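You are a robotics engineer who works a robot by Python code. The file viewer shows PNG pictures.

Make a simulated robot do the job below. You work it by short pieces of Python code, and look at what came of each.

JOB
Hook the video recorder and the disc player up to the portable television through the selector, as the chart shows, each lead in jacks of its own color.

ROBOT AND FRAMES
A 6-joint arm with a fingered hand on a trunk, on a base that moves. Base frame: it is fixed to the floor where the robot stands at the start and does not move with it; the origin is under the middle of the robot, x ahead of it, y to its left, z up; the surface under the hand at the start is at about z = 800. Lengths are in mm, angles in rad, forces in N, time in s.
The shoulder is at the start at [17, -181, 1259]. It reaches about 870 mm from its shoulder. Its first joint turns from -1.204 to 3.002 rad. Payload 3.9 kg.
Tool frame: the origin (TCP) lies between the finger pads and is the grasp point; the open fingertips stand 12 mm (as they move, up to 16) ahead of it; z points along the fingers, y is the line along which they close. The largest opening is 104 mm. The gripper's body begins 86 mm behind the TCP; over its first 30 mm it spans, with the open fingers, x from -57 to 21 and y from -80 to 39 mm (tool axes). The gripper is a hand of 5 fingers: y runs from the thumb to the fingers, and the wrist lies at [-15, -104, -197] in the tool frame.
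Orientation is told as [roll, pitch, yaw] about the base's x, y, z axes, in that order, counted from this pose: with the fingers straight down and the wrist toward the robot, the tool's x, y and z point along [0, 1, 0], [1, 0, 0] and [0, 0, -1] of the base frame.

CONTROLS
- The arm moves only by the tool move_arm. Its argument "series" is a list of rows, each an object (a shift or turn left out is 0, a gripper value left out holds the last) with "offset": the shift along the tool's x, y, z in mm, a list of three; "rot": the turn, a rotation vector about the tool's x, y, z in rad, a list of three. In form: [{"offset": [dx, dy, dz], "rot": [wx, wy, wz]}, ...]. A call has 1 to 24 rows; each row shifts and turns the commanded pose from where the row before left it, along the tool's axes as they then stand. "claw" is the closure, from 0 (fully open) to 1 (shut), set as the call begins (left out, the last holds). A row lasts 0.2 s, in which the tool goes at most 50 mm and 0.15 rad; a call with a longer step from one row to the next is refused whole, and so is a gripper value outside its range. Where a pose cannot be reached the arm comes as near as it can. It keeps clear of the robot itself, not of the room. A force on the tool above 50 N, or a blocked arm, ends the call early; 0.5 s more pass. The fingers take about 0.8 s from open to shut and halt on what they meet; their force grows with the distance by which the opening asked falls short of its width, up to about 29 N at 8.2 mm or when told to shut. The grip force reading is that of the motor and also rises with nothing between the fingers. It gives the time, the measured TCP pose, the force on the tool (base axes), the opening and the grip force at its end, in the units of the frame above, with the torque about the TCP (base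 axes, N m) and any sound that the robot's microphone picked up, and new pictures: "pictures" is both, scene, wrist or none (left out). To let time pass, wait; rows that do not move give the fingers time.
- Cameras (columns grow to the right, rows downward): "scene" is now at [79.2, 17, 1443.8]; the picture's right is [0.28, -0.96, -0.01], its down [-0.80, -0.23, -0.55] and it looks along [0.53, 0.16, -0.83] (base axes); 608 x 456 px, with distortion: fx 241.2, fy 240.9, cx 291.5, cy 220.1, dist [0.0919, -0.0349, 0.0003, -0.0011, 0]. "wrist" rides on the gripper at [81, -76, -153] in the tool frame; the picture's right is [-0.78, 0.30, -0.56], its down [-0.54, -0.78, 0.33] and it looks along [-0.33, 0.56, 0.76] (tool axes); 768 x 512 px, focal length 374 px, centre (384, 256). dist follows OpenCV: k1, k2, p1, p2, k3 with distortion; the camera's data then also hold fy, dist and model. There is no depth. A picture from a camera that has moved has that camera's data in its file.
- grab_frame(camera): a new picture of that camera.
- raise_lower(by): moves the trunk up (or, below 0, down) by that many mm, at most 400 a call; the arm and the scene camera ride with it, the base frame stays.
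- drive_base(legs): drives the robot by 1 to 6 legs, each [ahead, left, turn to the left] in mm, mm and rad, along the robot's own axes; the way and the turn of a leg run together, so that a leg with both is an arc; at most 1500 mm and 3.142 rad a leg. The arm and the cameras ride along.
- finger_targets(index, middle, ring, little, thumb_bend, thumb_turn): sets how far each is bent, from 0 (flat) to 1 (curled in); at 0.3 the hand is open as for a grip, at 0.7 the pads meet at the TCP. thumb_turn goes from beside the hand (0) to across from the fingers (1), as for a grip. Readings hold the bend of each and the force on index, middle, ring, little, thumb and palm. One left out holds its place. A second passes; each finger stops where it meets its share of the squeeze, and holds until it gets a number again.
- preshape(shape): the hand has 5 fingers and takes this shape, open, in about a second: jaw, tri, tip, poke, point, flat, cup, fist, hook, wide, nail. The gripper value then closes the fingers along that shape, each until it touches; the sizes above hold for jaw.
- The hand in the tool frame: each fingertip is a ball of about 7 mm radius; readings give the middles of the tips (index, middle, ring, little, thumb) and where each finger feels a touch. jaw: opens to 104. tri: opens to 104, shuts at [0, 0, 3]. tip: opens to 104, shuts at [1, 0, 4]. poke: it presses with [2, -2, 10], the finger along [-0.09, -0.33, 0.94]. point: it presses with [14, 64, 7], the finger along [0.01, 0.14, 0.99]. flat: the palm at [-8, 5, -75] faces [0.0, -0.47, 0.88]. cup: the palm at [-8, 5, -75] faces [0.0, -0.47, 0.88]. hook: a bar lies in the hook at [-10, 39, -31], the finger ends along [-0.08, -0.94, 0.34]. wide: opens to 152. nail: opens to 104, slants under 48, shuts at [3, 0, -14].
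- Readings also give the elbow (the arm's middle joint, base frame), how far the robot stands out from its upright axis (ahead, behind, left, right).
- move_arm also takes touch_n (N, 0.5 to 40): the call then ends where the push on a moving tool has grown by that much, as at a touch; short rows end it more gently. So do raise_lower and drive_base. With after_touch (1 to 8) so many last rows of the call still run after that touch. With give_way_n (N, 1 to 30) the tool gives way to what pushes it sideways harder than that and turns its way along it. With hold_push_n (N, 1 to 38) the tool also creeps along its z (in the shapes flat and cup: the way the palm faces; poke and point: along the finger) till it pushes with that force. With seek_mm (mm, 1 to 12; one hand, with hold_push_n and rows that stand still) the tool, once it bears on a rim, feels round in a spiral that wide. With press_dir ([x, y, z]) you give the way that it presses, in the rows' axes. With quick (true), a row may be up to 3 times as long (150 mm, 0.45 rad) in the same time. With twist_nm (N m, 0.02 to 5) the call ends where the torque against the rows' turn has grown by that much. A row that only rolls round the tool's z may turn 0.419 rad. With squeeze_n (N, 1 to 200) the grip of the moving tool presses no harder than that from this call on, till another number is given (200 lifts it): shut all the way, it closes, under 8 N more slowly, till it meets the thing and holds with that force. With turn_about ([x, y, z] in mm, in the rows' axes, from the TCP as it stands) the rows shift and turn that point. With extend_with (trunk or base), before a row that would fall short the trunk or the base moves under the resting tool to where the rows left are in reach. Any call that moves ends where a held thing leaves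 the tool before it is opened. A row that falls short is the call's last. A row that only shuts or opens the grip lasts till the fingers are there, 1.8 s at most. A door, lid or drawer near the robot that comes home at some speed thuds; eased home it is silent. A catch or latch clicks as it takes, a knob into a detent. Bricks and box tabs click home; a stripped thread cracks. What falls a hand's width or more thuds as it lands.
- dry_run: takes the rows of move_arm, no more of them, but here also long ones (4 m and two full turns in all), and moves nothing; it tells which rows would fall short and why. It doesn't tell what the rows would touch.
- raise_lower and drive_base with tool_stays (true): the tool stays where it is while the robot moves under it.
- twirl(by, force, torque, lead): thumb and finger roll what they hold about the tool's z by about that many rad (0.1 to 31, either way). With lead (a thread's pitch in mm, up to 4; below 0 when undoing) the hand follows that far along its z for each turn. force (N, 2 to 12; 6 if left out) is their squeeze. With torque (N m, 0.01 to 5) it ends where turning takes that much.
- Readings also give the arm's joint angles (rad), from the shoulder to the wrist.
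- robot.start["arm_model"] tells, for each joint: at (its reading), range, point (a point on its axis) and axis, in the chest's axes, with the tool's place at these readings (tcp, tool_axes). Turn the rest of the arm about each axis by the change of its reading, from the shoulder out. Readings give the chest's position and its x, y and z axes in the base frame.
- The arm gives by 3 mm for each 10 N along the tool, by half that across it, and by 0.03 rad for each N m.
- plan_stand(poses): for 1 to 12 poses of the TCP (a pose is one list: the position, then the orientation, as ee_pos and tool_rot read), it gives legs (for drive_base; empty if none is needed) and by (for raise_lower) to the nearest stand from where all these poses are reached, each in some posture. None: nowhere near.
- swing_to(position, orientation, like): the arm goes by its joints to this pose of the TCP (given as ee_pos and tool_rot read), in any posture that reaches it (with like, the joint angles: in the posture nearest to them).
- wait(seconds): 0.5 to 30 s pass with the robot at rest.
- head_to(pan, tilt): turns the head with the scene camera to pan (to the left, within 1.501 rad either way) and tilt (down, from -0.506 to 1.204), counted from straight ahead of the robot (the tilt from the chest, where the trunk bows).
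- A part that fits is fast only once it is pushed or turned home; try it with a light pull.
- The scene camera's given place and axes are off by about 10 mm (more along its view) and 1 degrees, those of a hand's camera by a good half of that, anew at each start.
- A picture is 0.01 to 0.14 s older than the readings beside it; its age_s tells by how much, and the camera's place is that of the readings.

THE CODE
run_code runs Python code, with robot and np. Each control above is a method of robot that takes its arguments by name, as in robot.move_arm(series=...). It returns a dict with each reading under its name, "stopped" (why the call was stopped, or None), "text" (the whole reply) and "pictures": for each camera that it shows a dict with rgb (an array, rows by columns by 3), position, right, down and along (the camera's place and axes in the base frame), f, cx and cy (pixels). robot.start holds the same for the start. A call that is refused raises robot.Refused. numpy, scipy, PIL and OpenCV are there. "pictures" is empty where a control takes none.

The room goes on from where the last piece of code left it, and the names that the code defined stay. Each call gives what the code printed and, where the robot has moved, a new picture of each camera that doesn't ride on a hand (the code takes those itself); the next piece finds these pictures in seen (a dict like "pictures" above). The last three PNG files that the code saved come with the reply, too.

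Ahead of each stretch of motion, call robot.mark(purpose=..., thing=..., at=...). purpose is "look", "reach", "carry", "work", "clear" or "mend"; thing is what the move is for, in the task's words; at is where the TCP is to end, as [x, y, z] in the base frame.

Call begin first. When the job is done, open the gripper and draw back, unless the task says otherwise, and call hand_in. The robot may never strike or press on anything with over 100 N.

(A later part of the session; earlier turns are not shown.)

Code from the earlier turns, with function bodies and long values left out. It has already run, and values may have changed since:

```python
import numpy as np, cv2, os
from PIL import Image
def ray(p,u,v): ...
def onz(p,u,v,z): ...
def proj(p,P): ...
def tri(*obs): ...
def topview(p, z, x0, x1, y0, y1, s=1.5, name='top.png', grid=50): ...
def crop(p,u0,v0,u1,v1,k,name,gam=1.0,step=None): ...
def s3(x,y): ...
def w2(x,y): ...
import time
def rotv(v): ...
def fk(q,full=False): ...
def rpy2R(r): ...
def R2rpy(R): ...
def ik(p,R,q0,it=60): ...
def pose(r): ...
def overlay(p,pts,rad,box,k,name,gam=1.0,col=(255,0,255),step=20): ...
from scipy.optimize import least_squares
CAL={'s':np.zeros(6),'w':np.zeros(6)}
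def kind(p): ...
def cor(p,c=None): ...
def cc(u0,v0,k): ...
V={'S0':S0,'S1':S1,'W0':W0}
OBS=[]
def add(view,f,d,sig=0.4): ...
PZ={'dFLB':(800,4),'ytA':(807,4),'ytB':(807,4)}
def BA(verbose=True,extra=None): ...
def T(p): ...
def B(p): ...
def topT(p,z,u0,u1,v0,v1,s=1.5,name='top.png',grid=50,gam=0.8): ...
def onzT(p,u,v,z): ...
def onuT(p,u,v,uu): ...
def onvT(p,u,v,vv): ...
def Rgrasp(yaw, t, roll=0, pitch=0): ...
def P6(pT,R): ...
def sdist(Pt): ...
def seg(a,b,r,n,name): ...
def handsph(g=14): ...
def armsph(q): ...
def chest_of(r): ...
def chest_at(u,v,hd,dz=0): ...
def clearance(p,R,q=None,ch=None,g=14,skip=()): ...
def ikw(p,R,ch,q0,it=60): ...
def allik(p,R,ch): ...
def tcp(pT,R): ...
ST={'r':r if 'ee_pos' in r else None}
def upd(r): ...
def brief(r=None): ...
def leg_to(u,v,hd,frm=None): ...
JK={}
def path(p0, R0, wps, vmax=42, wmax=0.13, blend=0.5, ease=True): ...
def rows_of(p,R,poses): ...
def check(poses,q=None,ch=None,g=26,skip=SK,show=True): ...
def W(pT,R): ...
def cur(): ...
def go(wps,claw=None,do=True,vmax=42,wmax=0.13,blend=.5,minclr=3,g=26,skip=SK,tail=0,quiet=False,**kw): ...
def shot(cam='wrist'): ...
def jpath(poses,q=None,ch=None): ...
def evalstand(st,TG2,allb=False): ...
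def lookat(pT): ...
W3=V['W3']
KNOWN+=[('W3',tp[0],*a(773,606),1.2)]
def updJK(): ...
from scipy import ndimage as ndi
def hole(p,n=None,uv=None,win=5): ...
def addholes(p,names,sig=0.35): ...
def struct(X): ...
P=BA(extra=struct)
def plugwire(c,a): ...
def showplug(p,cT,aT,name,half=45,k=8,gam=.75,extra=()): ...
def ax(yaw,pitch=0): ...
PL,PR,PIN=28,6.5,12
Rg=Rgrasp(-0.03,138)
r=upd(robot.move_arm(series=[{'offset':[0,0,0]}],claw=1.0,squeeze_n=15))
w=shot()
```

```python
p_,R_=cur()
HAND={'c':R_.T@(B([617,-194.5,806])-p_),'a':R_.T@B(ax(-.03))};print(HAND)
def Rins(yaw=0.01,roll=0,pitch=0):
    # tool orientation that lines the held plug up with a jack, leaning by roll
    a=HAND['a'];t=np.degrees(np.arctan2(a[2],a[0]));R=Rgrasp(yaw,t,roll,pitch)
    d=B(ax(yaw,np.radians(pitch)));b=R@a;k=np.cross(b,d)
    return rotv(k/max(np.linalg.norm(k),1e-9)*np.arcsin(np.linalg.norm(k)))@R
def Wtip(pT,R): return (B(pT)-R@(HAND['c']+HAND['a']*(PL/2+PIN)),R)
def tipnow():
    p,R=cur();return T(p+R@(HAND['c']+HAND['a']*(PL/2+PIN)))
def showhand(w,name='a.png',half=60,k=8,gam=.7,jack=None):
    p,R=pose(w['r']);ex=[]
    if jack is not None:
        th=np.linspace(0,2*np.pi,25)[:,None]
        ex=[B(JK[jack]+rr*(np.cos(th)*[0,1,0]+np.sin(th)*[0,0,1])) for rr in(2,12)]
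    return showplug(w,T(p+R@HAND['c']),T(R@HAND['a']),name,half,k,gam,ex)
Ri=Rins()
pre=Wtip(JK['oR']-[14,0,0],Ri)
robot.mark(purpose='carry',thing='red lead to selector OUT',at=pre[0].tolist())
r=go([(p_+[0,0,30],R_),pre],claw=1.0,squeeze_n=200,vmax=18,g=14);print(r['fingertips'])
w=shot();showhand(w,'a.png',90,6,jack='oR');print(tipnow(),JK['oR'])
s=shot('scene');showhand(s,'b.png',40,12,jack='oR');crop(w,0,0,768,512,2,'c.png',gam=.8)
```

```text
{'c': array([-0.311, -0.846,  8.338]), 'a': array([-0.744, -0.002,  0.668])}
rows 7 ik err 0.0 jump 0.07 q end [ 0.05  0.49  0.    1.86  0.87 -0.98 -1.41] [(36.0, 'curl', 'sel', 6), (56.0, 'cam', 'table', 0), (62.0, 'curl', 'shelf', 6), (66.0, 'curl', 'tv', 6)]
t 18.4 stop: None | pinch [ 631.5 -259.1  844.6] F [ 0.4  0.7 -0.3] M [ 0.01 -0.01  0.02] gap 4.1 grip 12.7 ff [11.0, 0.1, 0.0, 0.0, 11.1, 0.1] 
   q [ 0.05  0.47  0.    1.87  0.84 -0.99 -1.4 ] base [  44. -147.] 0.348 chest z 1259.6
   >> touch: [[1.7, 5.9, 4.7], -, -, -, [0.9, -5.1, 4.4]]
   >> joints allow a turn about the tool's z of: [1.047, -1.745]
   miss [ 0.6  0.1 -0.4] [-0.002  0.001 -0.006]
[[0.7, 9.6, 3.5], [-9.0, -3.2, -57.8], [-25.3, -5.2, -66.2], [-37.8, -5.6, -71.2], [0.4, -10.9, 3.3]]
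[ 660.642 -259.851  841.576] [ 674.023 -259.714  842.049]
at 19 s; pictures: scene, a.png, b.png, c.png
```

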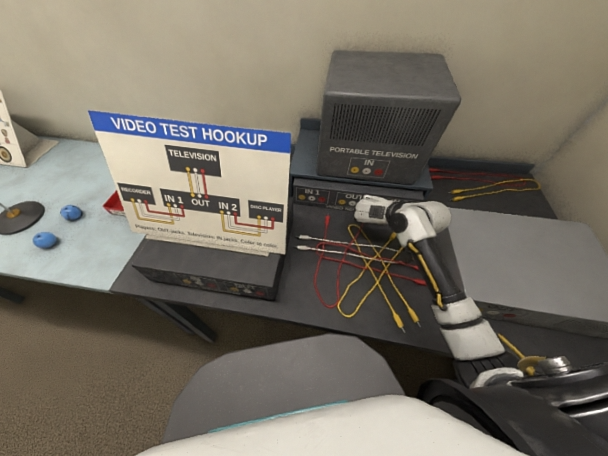

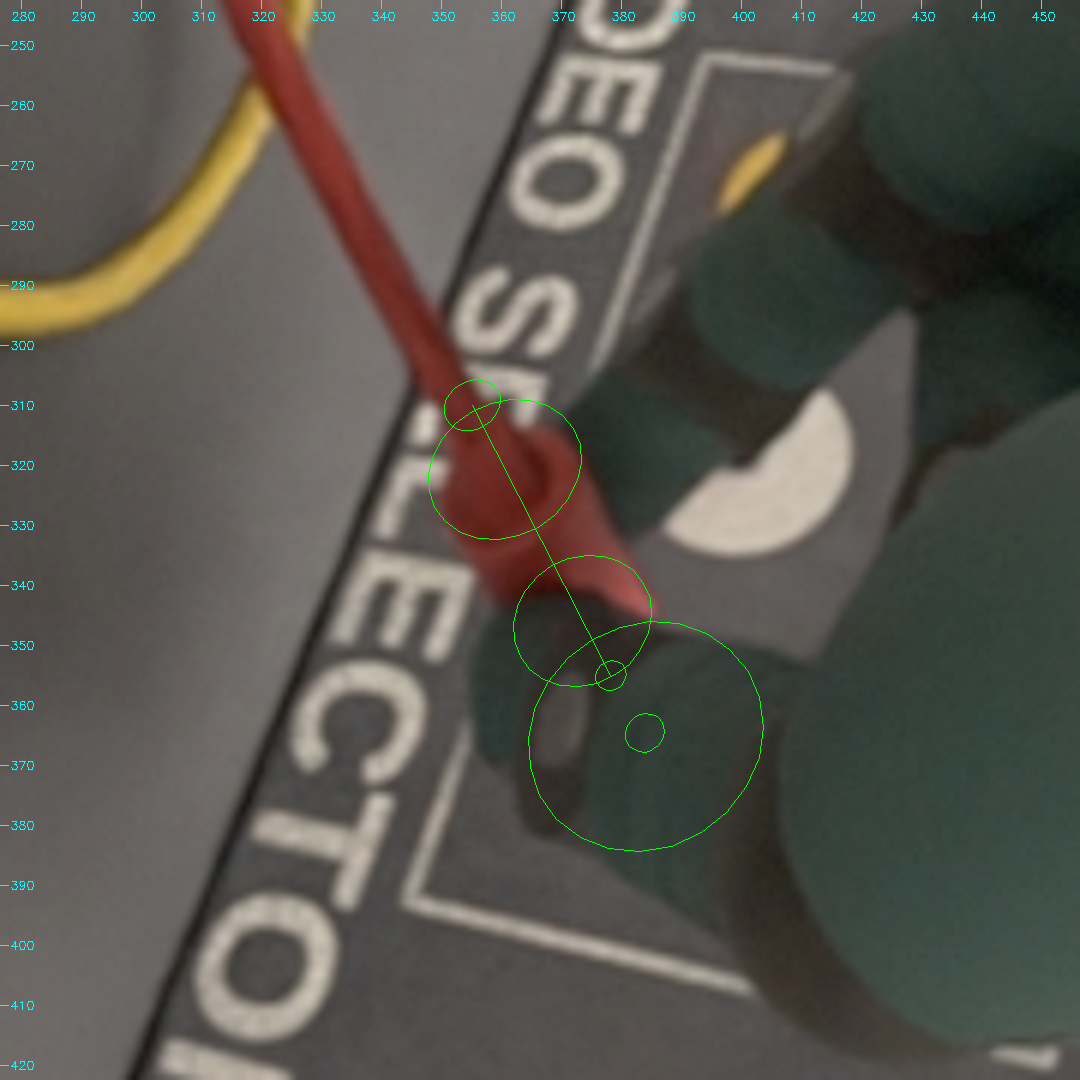

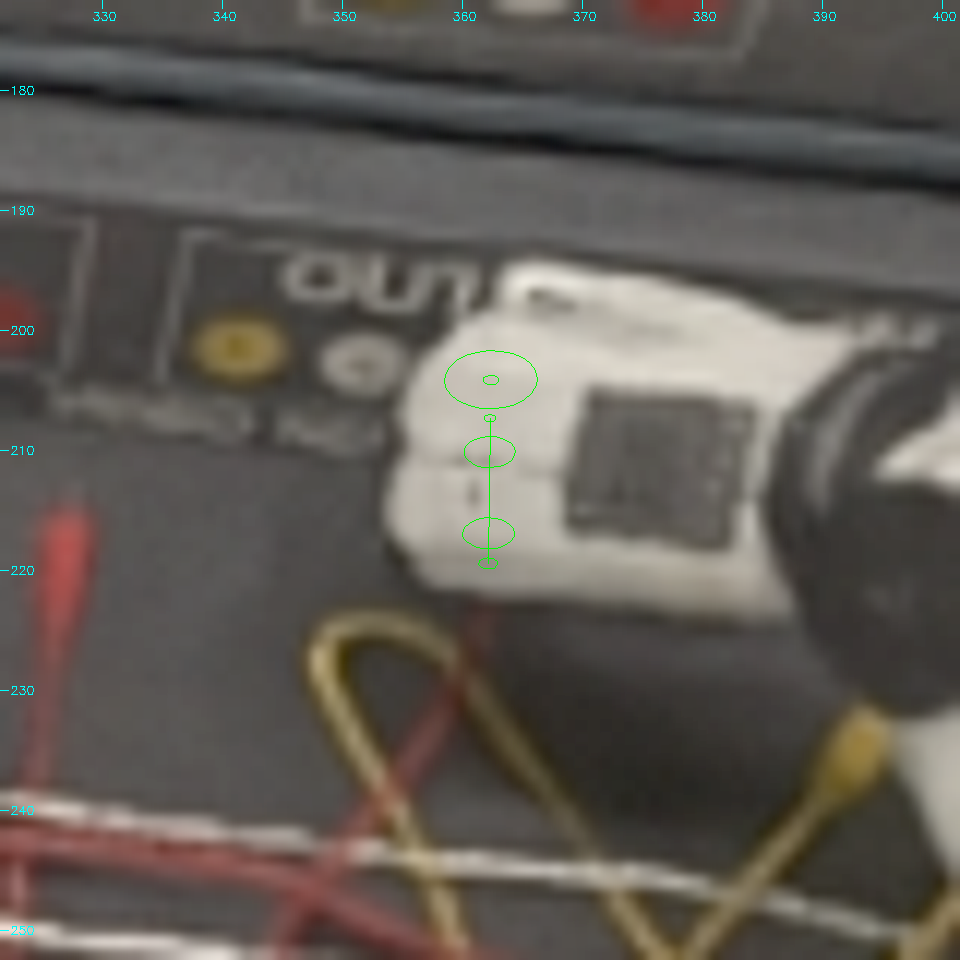

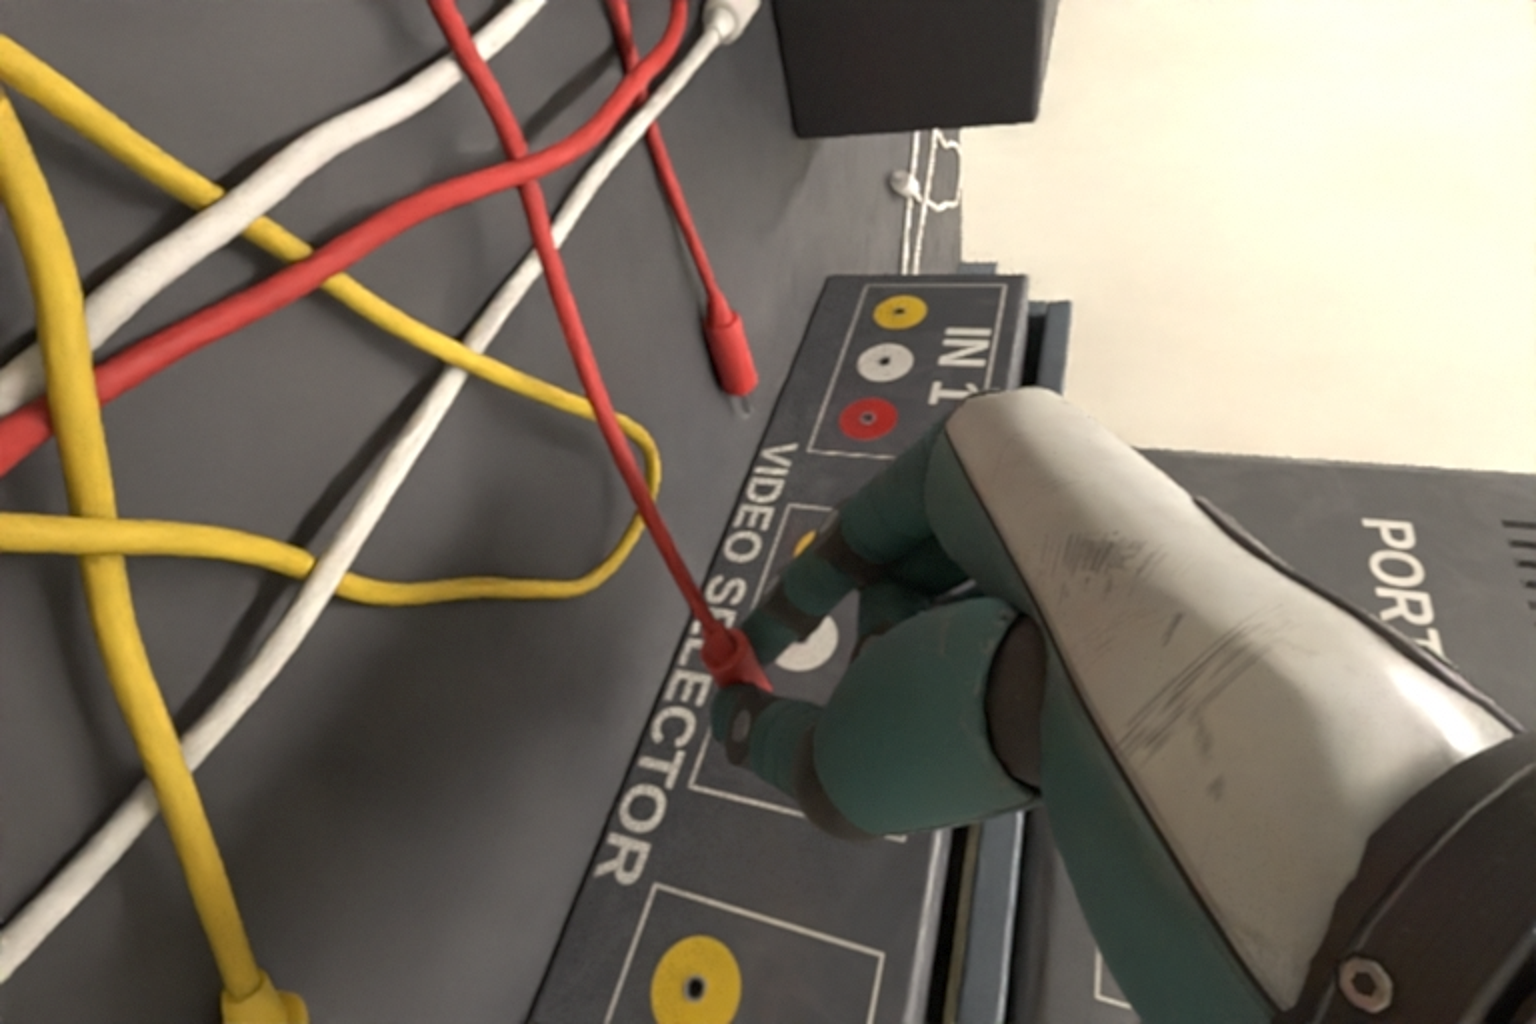

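```python
SH=dict(L=28.,r=6.4,r1=4.2,r2=2.5,Lr=10.)
def contour(c,a,cam,sh=None,pin=False):
    # visible outline points of the plug (base frame) with an outward neighbour point each
    sh=sh or SH;L,r,r1,r2,Lr=sh['L'],sh['r'],sh['r1'],sh['r2'],sh['Lr']
    a=a/np.linalg.norm(a);d=cam-c;da=d@a;n=d-da*a;D=np.linalg.norm(n);n/=D;b=np.cross(a,n);P_=[];Q=[]
    for sg in(-1,1):
        o=n*(r/D)+sg*b*np.sqrt(1-(r/D)**2)
        for s in np.linspace(-L/2+1,L/2-1,14): P_.append(c+a*s+o*r);Q.append(a)
        if da<0:
            for k in np.linspace(.15,.95,6): P_.append(c+a*(-L/2-Lr*k)+sg*b*(r1+(r2-r1)*k));Q.append(-a*Lr+sg*b*(r2-r1))
        else:
            for k in np.linspace(.6,.95,3): P_.append(c+a*(-L/2-Lr*k)+sg*b*(r1+(r2-r1)*k));Q.append(-a*Lr+sg*b*(r2-r1))
    near=1 if da>0 else -1
    for th in np.radians([-80,-65,-50,-35,35,50,65,80]):
        P_.append(c-near*a*L/2+r*(np.cos(th)*n+np.sin(th)*b));Q.append(-np.sin(th)*n+np.cos(th)*b)
    for th in np.radians([100,112,124,136,-100,-112,-124,-136]):
        P_.append(c+near*a*L/2+r*(np.cos(th)*n+np.sin(th)*b));Q.append(-np.sin(th)*n+np.cos(th)*b)
    return np.array(P_),np.array(Q)
def prep(p):
    if 'lab' not in p:
        im=p['rgb'].astype(np.float32);p['lab']=ndi.gaussian_filter(np.sqrt(im+4),(.5,.5,0))
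    return p['lab']
def edges(p,c,a,rng,sh=None,mask=None):
    cp=cor(p);X,Q=contour(c,a,cp['position'],sh);uv=proj(cp,X);t=proj(cp,X+Q*.01)-uv;t/=np.linalg.norm(t,axis=1)[:,None];nn=np.c_[t[:,1],-t[:,0]]
    s=np.arange(-rng-1,rng+1.01,.25);lab=prep(p);prof=0
    for o in(-1,0,1):
        pts=uv[:,None]+t[:,None]*o*.7+nn[:,None]*s[None,:,None]
        prof=prof+np.stack([ndi.map_coordinates(lab[...,k],[pts[...,1],pts[...,0]],order=1,mode='nearest') for k in range(3)],-1)/3
    G=np.linalg.norm(prof[:,8:]-prof[:,:-8],axis=2);s=s[4:-4];Gw=G*np.exp(-(s/rng)**2*.7)
    j=Gw.argmax(1);j=np.array([ (lambda lo,hi:lo+G[i,lo:hi].argmax())(max(0,j[i]-3),j[i]+4) for i in range(len(j))])
    wt=np.clip(G[np.arange(len(j)),j]/1.5,0,1)*(j>0)*(j<len(s)-1)
    wt*=(uv[:,0]>2)&(uv[:,0]<p['rgb'].shape[1]-3)&(uv[:,1]>2)&(uv[:,1]<p['rgb'].shape[0]-3)
    if mask is not None:
        for poly in mask: wt*=np.array([cv2.pointPolygonTest(np.array(poly,np.float32),(float(x),float(y)),True)<-1.5 for x,y in uv])
    return uv+nn*s[j][:,None],nn,wt
def fitplug(views,c0,a0,prior,rngs=(5,4,3,2,2),freeshape=False,masks=None):
    c,a=np.array(c0,float),np.array(a0,float);sh=dict(SH);ks=['L','r','r1','r2']
    for rng in rngs:
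        E=[edges(p,c,a,rng,sh,masks[i] if masks else None) for i,p in enumerate(views)];cps=[cor(p) for p in views]
        def un(x):
            s2=dict(sh)
            if freeshape: s2.update({k:sh[k]+x[6+i] for i,k in enumerate(ks)})
            aa=a+x[3:6]*.03;return c+x[:3],aa/np.linalg.norm(aa),s2
        def res(x):
            c1,a1,s2=un(x);o=[]
            for cp,(uv,nn,wt) in zip(cps,E): o.append(((proj(cp,contour(c1,a1,cp['position'],s2)[0])-uv)*nn).sum(1)*wt/.6)
            return np.concatenate(o+[prior(c1,a1),[x[3:6]@a]])
        sol=least_squares(res,np.zeros(10 if freeshape else 6),loss='cauchy');c,a,sh=un(sol.x)
    return c,a,sh,E
def showfit(p,c,a,E=None,half=45,k=8,gam=.6,extra=()):
    im=showplug(p,T(c),T(a),None,half,k,gam,extra);u,v=proj(cor(p),c)[0]
    if E is not None:
        for (x,y),wt in zip(E[0],E[2]):
            if wt>.2: cv2.circle(im,(int((x-int(u)+half+.5)*k),int((y-int(v)+half+.5)*k)),2,(0,255,255),-1)
    return im
ims=[]
for k in('W3','W4','W5'):
    c,a,sh,E=fitplug([V[k]],B([617,-194.5,806]),B(ax(-.03)),lambda c,a:np.array([(c[2]-806)/.05,a[2]/.002]),freeshape=True)
    print(k,T(c),T(a),{k:round(v,2) for k,v in sh.items()});ims.append(showfit(V[k],c,a,E[0],half=32))
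Image.fromarray(np.hstack(ims)).save('a.png')
print(list(V))
```

```text
W3 [ 615.886 -193.516  806.   ] [ 1.    -0.029 -0.   ] {'L': np.float64(26.55), 'r': np.float64(6.15), 'r1': np.float64(4.12), 'r2': np.float64(2.41), 'Lr': 10.0}
W4 [ 618.051 -194.675  806.   ] [ 0.999 -0.049  0.   ] {'L': np.float64(26.0), 'r': np.float64(6.06), 'r1': np.float64(6.25), 'r2': np.float64(2.39), 'Lr': 10.0}
W5 [ 620.521 -195.371  806.   ] [ 0.998 -0.058 -0.   ] {'L': np.float64(33.86), 'r': np.float64(5.95), 'r1': np.float64(4.35), 'r2': np.float64(3.08), 'Lr': 10.0}
['S0', 'S1', 'W0', 'S3', 'W2', 'S4', 'W3', 'W4', 'W5', 'W6', 'W7', 'S5']
at 19 s; pictures: a.png
```

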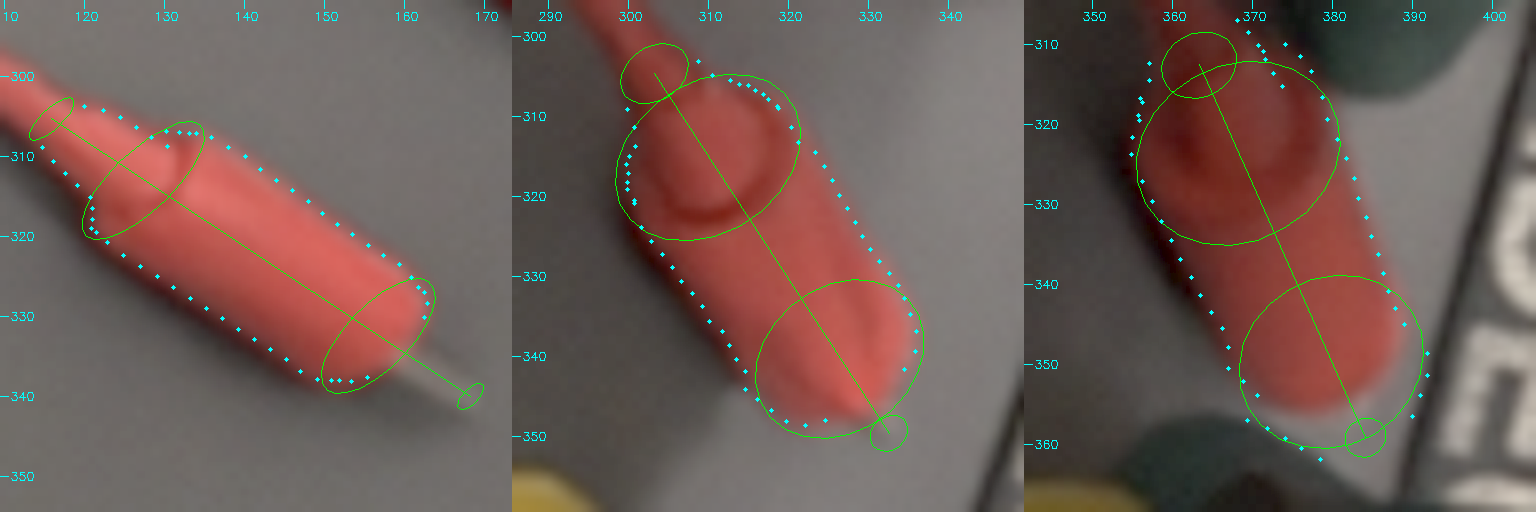

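```python
SH.update(L=26.4,r=6.05,r1=4.2,r2=2.4);PL,PR,PIN=26.4,6.05,12.8
COL={'c':'R'}
def prep(p):
    k='sc'+COL['c']
    if k not in p:
        im=ndi.gaussian_filter(p['rgb'].astype(np.float32),(.5,.5,0));R_,G_,B_=im[...,0],im[...,1],im[...,2]
        if COL['c']=='R': sc=(R_-G_)/np.sqrt(R_+G_+20)
        elif COL['c']=='Y': sc=((R_+G_)/2-B_)/np.sqrt(R_+G_+20)
        else: sc=np.sqrt(R_+4)
        p[k]=sc
    return p[k]
def edges(p,c,a,rng,sh=None,mask=None):
    cp=cor(p);X,Q=contour(c,a,cp['position'],sh);uv=proj(cp,X);t=proj(cp,X+Q*.01)-uv;t/=np.linalg.norm(t,axis=1)[:,None];nn=np.c_[t[:,1],-t[:,0]]
    ua=proj(cp,c+np.outer((X-c)@a,a));nn*=np.sign(((uv-ua)*nn).sum(1))[:,None]
    s=np.arange(-rng-1,rng+1.01,.25);lab=prep(p);prof=0
    for o in(-1,0,1):
        pts=uv[:,None]+t[:,None]*o*.7+nn[:,None]*s[None,:,None]
        prof=prof+ndi.map_coordinates(lab,[pts[...,1],pts[...,0]],order=1,mode='nearest')/3
    G=prof[:,:-8]-prof[:,8:];s=s[4:-4];Gw=G*np.exp(-(s/rng)**2*.7)
    j=Gw.argmax(1);j=np.array([ (lambda lo,hi:lo+G[i,lo:hi].argmax())(max(0,j[i]-3),j[i]+4) for i in range(len(j))])
    wt=np.clip((G[np.arange(len(j)),j]-.4)/1.2,0,1)*(j>0)*(j<len(s)-1)
    wt*=(uv[:,0]>2)&(uv[:,0]<p['rgb'].shape[1]-3)&(uv[:,1]>2)&(uv[:,1]<p['rgb'].shape[0]-3)
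    e=uv+nn*s[j][:,None]
    if mask is not None:
        for poly in mask:
            for Z in(uv,e): wt*=np.array([cv2.pointPolygonTest(np.array(poly,np.float32),(float(x),float(y)),True)<-1.5 for x,y in Z])
    return e,nn,wt
THUMB=[[(354,352),(359,343),(368,340),(378,342),(386,346),(412,352),(420,420),(354,390)]]
def touches(r):
    import re
    for l in r['text'].split('\n'):
        if l.startswith('touch:'):
            return eval(l[6:].replace(' -,',' None,').replace('[-,','[None,').replace(' -]',' None]'))
    return [None]*5
def fithand(w,save=True,half=36,k=12,jack=None,sa=.12,name='a.png'):
    p,R=pose(w['r']);tc=touches(w['r']);c0=p+R@HAND['c'];a0=R@HAND['a']
    m=(np.array(tc[0])+np.array(tc[4]))/2 if tc[0] is not None and tc[4] is not None else np.array([1,0,5.]);mw=p+R@m
    def prior(c,a):
        d=mw-c;return np.r_[(d-(d@a)*a)/1.0,(c-c0)@a/2.5,(a-a0)/sa]
    c,a,_,E=fitplug([w],c0,a0,prior,masks=[THUMB])
    tip=c+a*(PL/2+PIN);old=c0+a0*(PL/2+PIN);aT=T(a)
    print('in hand c',(R.T@(c-p)).round(1),'a',(R.T@a).round(3),'mid touch',m.round(1),'| yaw,pitch deg',np.degrees([np.arctan2(aT[1],aT[0]),np.arcsin(aT[2])]).round(1),'tip',T(tip).round(1),'tip shift',T(tip-old).round(1),'n',round(E[0][2].sum()))
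    if save: HAND['c'],HAND['a']=R.T@(c-p),R.T@a
    ex=[]
    if jack is not None:
        th=np.linspace(0,2*np.pi,25)[:,None]
        ex=[B(JK[jack]+rr*(np.cos(th)*[0,1,0]+np.sin(th)*[0,0,1])) for rr in(2,12)]
    im=showfit(w,c,a,E[0],half,k,extra=ex)
    if name: Image.fromarray(im).save(name)
    return im
for k in('W3','W4','W5'):
    c,a,sh,E=fitplug([V[k]],B([617,-194.5,806]),B(ax(-.03)),lambda c,a:np.array([(c[2]-806)/.05,a[2]/.002]));print(k,T(c),T(a))
c,a,sh,E=fitplug([V[k] for k in('W3','W4','W5')],B([617,-194.5,806]),B(ax(-.03)),lambda c,a:np.zeros(1));print('all',T(c),T(a))
fithand(V['W6'],save=False,name='b.png');fithand(V['W7'],jack='oR');
addholes(V['W7'],['i1Y','i1W','i1R','i2Y'])
```

```text
W3 [ 615.151 -194.035  806.003] [ 0.999 -0.042  0.   ]
W4 [ 617.545 -194.797  806.006] [ 0.998 -0.056  0.   ]
W5 [ 616.43  -195.247  806.003] [ 0.997 -0.083 -0.   ]
all [ 617.426 -194.47   805.421] [ 0.999 -0.046 -0.024]
in hand c [ 2.2 -5.7  1.2] a [-0.778 -0.068  0.624] mid touch [1.6 0.2 6.6] | yaw,pitch deg [-5.5  3.2] tip [ 636.  -201.7  811. ] tip shift [-7.  -6.4  5. ] n 33
in hand c [-1.3 -2.7  6.6] a [-0.789 -0.033  0.614] mid touch [1.3 0.4 4.6] | yaw,pitch deg [-1.5  4. ] tip [ 660.2 -262.5  845.3] tip shift [-0.5 -2.6  3.7] n 36
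W7 i1Y [449.4 155.1] off [0.6 0.9] str 47
W7 i1W [442.1 180.2] off [0.8 1.3] str 67
W7 i1R [433.6 208.3] off [0.9 1.7] str 28
W7 i2Y [348.  491.8] off [3.1 1.2] str 45
at 19 s; pictures: b.png, a.png
```

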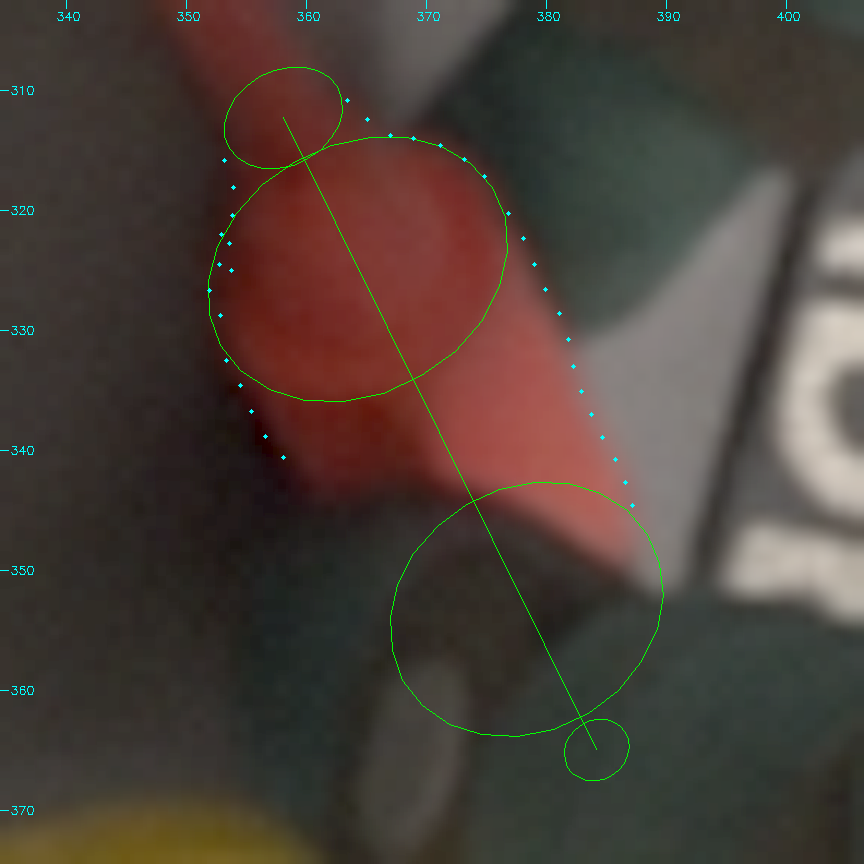

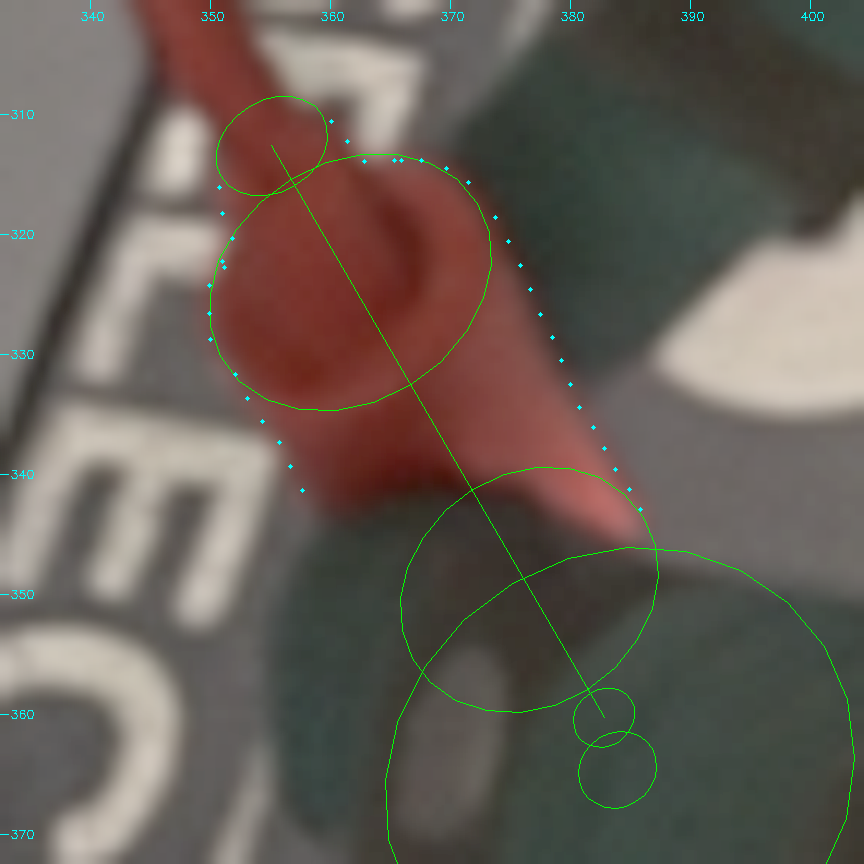

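```python
def fitplug(views,c0,a0,prior,rngs=(5,4,3,2,2),masks=None,**kw):
    c,a=np.array(c0,float),np.array(a0,float);sh=dict(SH)
    for rng in rngs:
        E=[edges(p,c,a,rng,sh,masks[i] if masks else None) for i,p in enumerate(views)];cps=[cor(p) for p in views]
        def un(x):
            aa=a+x[3:6]*.03;return c+x[:3],aa/np.linalg.norm(aa)
        def res(x):
            c1,a1=un(x);o=[]
            for i,(cp,(uv,nn,wt)) in enumerate(zip(cps,E)):
                e=(((proj(cp,contour(c1,a1,cp['position'],sh)[0])-uv)*nn).sum(1)+x[6+i])/.7
                o.append(np.sign(e)*np.sqrt(np.log1p(e*e))*wt)
            return np.concatenate(o+[prior(c1,a1),[x[3:6]@a],x[6:]/1.0])
        sol=least_squares(res,np.zeros(6+len(views)));c,a=un(sol.x)
    return c,a,sh,E
# bundle fit with a small pose error for each picture
def cor(p,c=None,dv=None):
    c=CAL[kind(p)] if c is None else c
    dv=p.get('dv',np.zeros(6)) if dv is None else dv
    c=c+dv
    M=np.stack([p['right'],p['down'],p['along']],1)
    a,_,b=np.linalg.svd(M);M=a@b
    q={k:p[k] for k in('f','cx','cy','fy','dist','rgb') if k in p};q['position']=np.array(p['position'])+M@c[:3];M=M@rotv(c[3:6])
    q['right'],q['down'],q['along']=M.T
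    return q
def BA(extra=None):
    names=sorted({o[1] for o in OBS});names=[n for n in names if sum(o[1]==n for o in OBS)>=2]
    ix={n:i for i,n in enumerate(names)}
    X0=np.array([P[n] if n in P else tri(*[(cor(V[o[0]]),o[2],o[3]) for o in OBS if o[1]==n])[0] for n in names])
    byv={}
    for o in OBS:
        if o[1] in ix: byv.setdefault(o[0],[]).append(o)
    vs=sorted(byv);nv=len(vs)
    def res(x):
        c={'s':x[:6],'w':x[6:12]};dv=dict(zip(vs,x[12:12+6*nv].reshape(-1,6)));X=x[12+6*nv:].reshape(-1,3);out=[]
        cams={k:cor(V[k],c[kind(V[k])],dv.get(k)) for k in set(byv)|{k[0] for k in KNOWN}}
        for k in vs:
            os_=byv[k];uv=proj(cams[k],X[[ix[o[1]] for o in os_]])
            out.append(((uv-np.array([o[2:4] for o in os_]))/np.array([o[4] for o in os_])[:,None]).ravel())
            out.append(dv[k]/[.4,.4,.4,.0015,.0015,.0015])
        for k,P_,u,v,s in KNOWN: out.append((proj(cams[k],P_)[0]-[u,v])/(2*s))
        out.append(x[:6]/[7,7,10,.012,.012,.012]);out.append(x[6:12]/[4,4,6,.007,.007,.007])
        out.append(np.array([(X[ix[n],2]-z)/s for n,(z,s) in PZ.items() if n in ix]))
        if extra: out.append(extra({n:X[i] for n,i in ix.items()}))
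        return np.concatenate(out)
    x0=np.r_[CAL['s'],CAL['w'],np.concatenate([V[k].get('dv',np.zeros(6)) for k in vs]),X0.ravel()]
    sol=least_squares(res,x0,x_scale=np.r_[[5,5,5,.01,.01,.01]*(2+nv),np.ones(X0.size)*3],loss='soft_l1',max_nfev=25)
    CAL['s'],CAL['w']=sol.x[:6],sol.x[6:12]
    for k,d in zip(vs,sol.x[12:12+6*nv].reshape(-1,6)): V[k]['dv']=d
    cov=np.linalg.inv(sol.jac.T@sol.jac)
    print('rms',np.sqrt(np.mean(sol.fun**2)).round(2),'s',CAL['s'].round(4),'w',CAL['w'][:3].round(1),(CAL['w'][3:]*1000).round(1),'sd w',np.sqrt(np.diag(cov))[6:9].round(1))
    return dict(zip(names,sol.x[12+6*nv:].reshape(-1,3)))
PZ={'dFLB':(799.5,2),'ytA':(805.5,1.5),'ytB':(805.5,1.5)}
t0=time.time();P=BA(extra=struct);updJK();print(time.time()-t0)
for k in('W3','W4','W7'): print(k,V[k]['dv'][:3].round(1),(V[k]['dv'][3:]*1000).round(1))
for n in('i1Y','oR','i2R','tvW'): print(n,JK[n].round(1))
HAND.update(c=np.array([-0.311,-0.846,8.338]),a=np.array([-0.744,-0.002,0.668]))
fithand(V['W6'],save=False,name='b.png');fithand(V['W7'],jack='oR');
```

```text
rms 0.53 s [ 0.694  4.171 -4.505 -0.001 -0.005  0.019] w [ 2.7 -1.7 -2.7] [7.3 3.3 6. ] sd w [0.9 1.1 1.2]
2.0921521186828613
W3 [ 0.2  0.2 -0.1] [-2.3  0.2 -0.5]
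W4 [ 0.2 -0.2  0.2] [1.3 1.1 0. ]
W7 [-0.6 -0.1 -0.1] [ 0.4 -0.9  0.7]
i1Y [672.7 -58.3 842.1]
oR [ 674.8 -260.3  842.1]
i2R [ 676.  -394.9  842.1]
tvW [ 704.2 -245.2  956.9]
in hand c [-1.3 -1.4 10.4] a [-0.745 -0.014  0.667] mid touch [1.6 0.2 6.6] | yaw,pitch deg [-2.4  0.1] tip [ 645.1 -196.2  805.1] tip shift [ 2.1 -1.  -0.9] n 32
in hand c [-0.9 -2.   9.1] a [-0.768 -0.001  0.64 ] mid touch [1.3 0.4 4.6] | yaw,pitch deg [0.3 2.1] tip [ 661.6 -261.   842.4] tip shift [ 1.  -1.1  0.8] n 36
at 19 s; pictures: b.png, a.png
```

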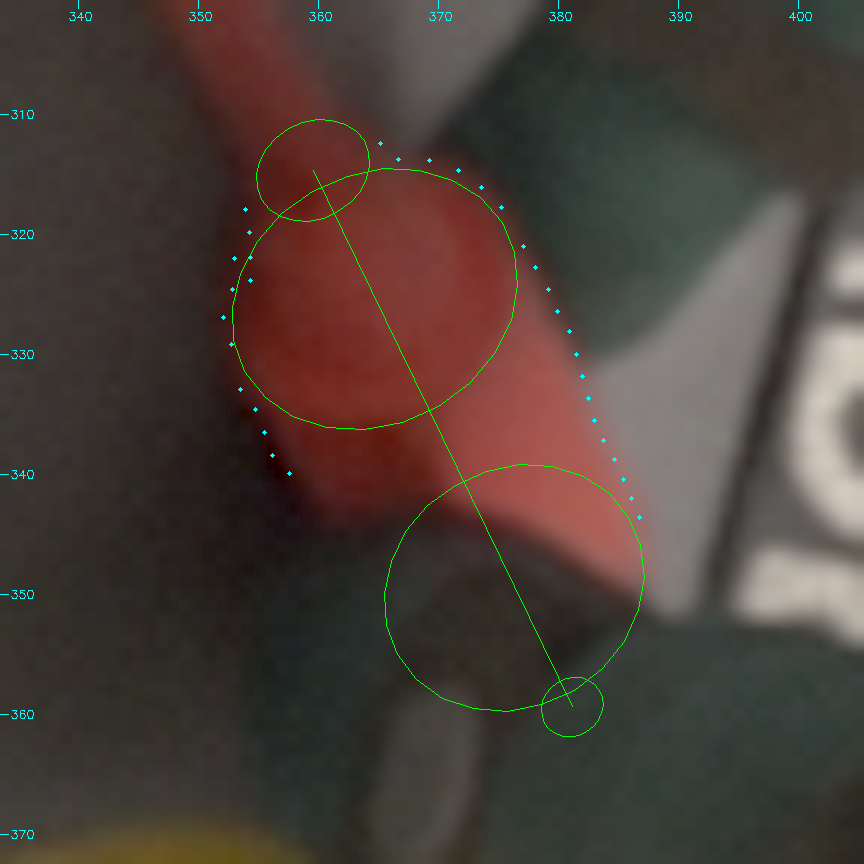

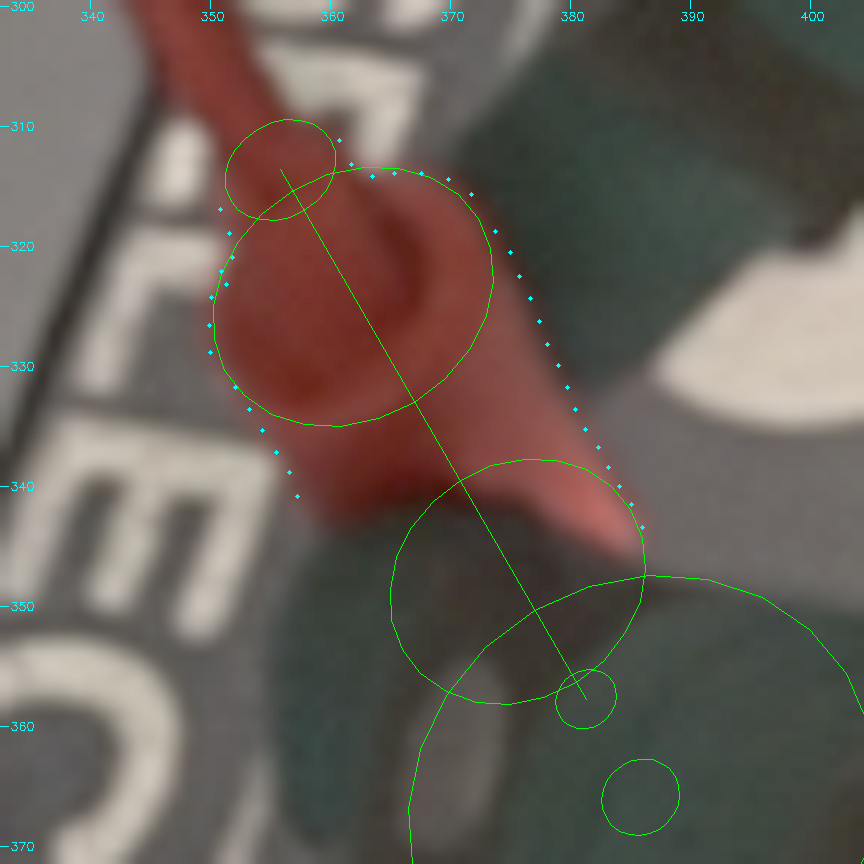

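```python
YJ=0.01
def jaxis(): return ax(YJ)
def depth(j): 
    d=tipnow()-JK[j];a=jaxis();return np.array([d@a,d@np.cross([0,0,1.],a),d[2]]).round(1)
Ri=Rins()
robot.mark(purpose='work',thing='red lead into selector OUT',at=Wtip(JK['oR']+12*jaxis(),Ri)[0].tolist())
r=go([Wtip(JK['oR']-6*jaxis(),Ri),Wtip(JK['oR']+13*jaxis(),Ri)],vmax=3,g=14,touch_n=4,blend=.2,minclr=0)
print(depth('oR'))
w=shot();fithand(w,save=False,jack='oR');
```

```text
rows 11 ik err 0.0 jump 0.02 q end [ 0.16  0.47  0.    1.75  0.89 -1.04 -1.44] [(9.0, 'curl', 'sel', 10), (33.0, 'curl', 'shelf', 10), (37.0, 'curl', 'tv', 10)]
t 21.1 stop: stopped in row 10: the force on the tool changed by as much as was asked; the commanded pose now lies on the row's line, as far along as the tool got | pinch [ 653.7 -258.4  848.5] F [0.3 1.3 4.1] M [ 0.02 -0.04 -0.02] gap 3.9 grip 9.1 ff [0.0, 0.1, 0.0, 0.0, 0.0, 0.0] 
   q [ 0.14  0.46  0.    1.78  0.87 -1.04 -1.43] base [  44. -148.] 0.348 chest z 1259.6
   >> joints allow a turn about the tool's z of: [1.047, -1.745]
   >> stopped in row 10: the force on the tool changed by as much as was asked; the commanded pose now lies on the row's line, as far along as the tool got
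   miss [-4.1  0.1  3. ] [ 0.    -0.011  0.005]
[9.  0.3 3.4]
in hand c [-2.2 -0.   7.6] a [-0.768 -0.001  0.64 ] mid touch [1. 0. 5.] | yaw,pitch deg [0.9 0.6] tip [ 683.7 -257.9  847.4] tip shift [-0.1  2.   1.9] n 0
at 21 s; pictures: scene, a.png
```

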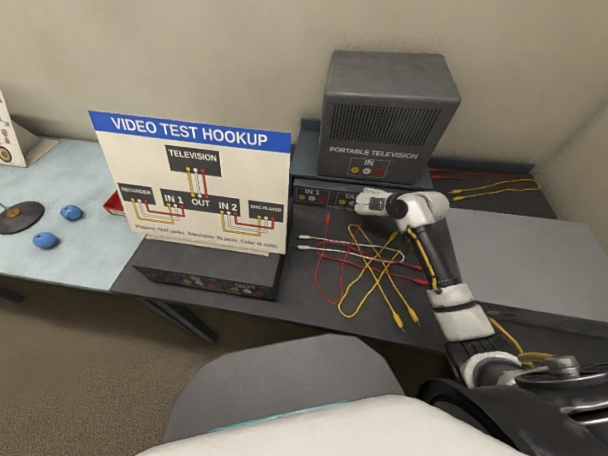

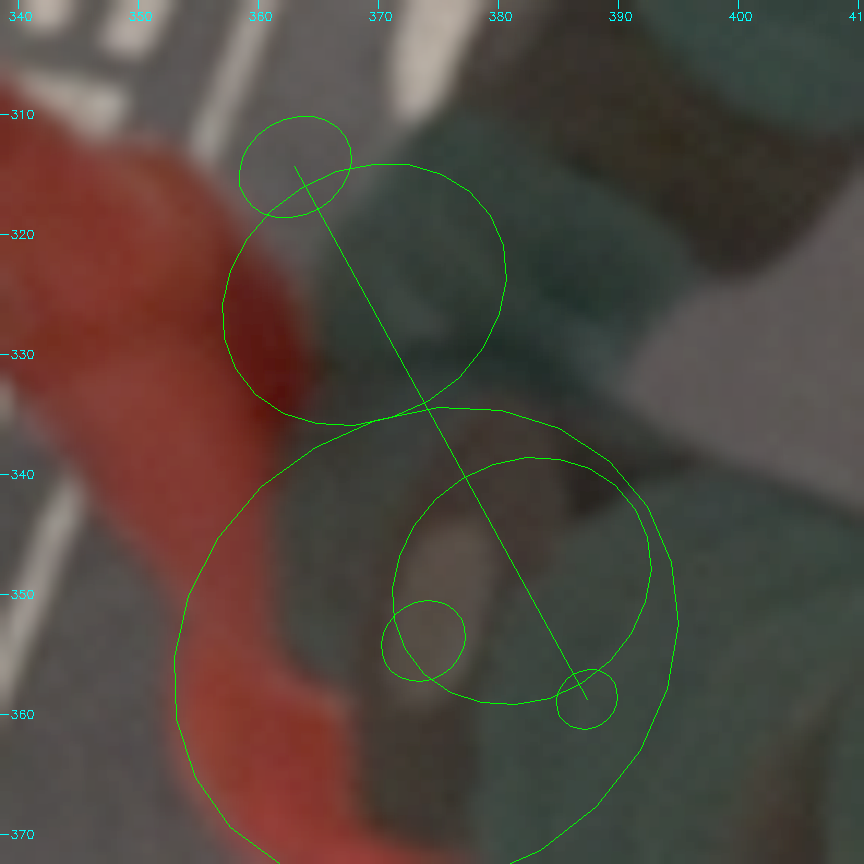

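```python
print(ST['r']['text'])
w=shot();th=np.linspace(0,2*np.pi,25)[:,None]
showplug(w,JK['oR']-14*jaxis(),jaxis(),'a.png',half=90,k=6,extra=[B(JK['oR']+rr*(np.cos(th)*[0,1,0]+np.sin(th)*[0,0,1])) for rr in(2,12)])
crop(w,0,0,768,512,2,'c.png',gam=.8);
```

```text
t: 21.1
ee_pos: [694.8, -89.3, 851.5]
tool_rot: [-0.706, 0.0, 1.837]
force: [0.0, 1.3, 4.1]
moment: [0.03, -0.03, -0.02]
finger_gap: 3.9
finger_force: 9.1
shape: tip
bend: [0.71, 1.0, 1.0, 1.0, 0.68, 1.0]
finger forces: [0.0, 0.1, 0.0, 0.0, 0.0, 0.0]
fingertips: [[1.6, 4.2, 2.5], [-9.0, -3.2, -57.8], [-25.6, -5.5, -64.9], [-37.3, -5.4, -70.3], [0.1, -5.3, 1.2]]
joint angles: [0.143, 0.464, 0.0, 1.785, 0.873, -1.045, -1.431]
elbow: [332.1, -356.2, 967.3]
joints allow a turn about the tool's z of: [1.047, -1.745]
trunk travel left (down, up): [-363.0, 94.0]
robot x, y, heading: [79.3, -132.0, 0.598]
stands out: [555.0, 319.0, 284.0, 421.0]
chest position: [60.2, -148.9, 1259.6]
chest axes: [[0.8255, 0.5639, -0.0252], [-0.564, 0.8258, 0.0027], [0.0223, 0.012, 0.9997]]
head pan, tilt: [-0.152, 0.901]
stopped in row 10: the force on the tool changed by as much as was asked; the commanded pose now lies on the row's line, as far along as the tool got
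at 21 s; pictures: a.png, c.png
```

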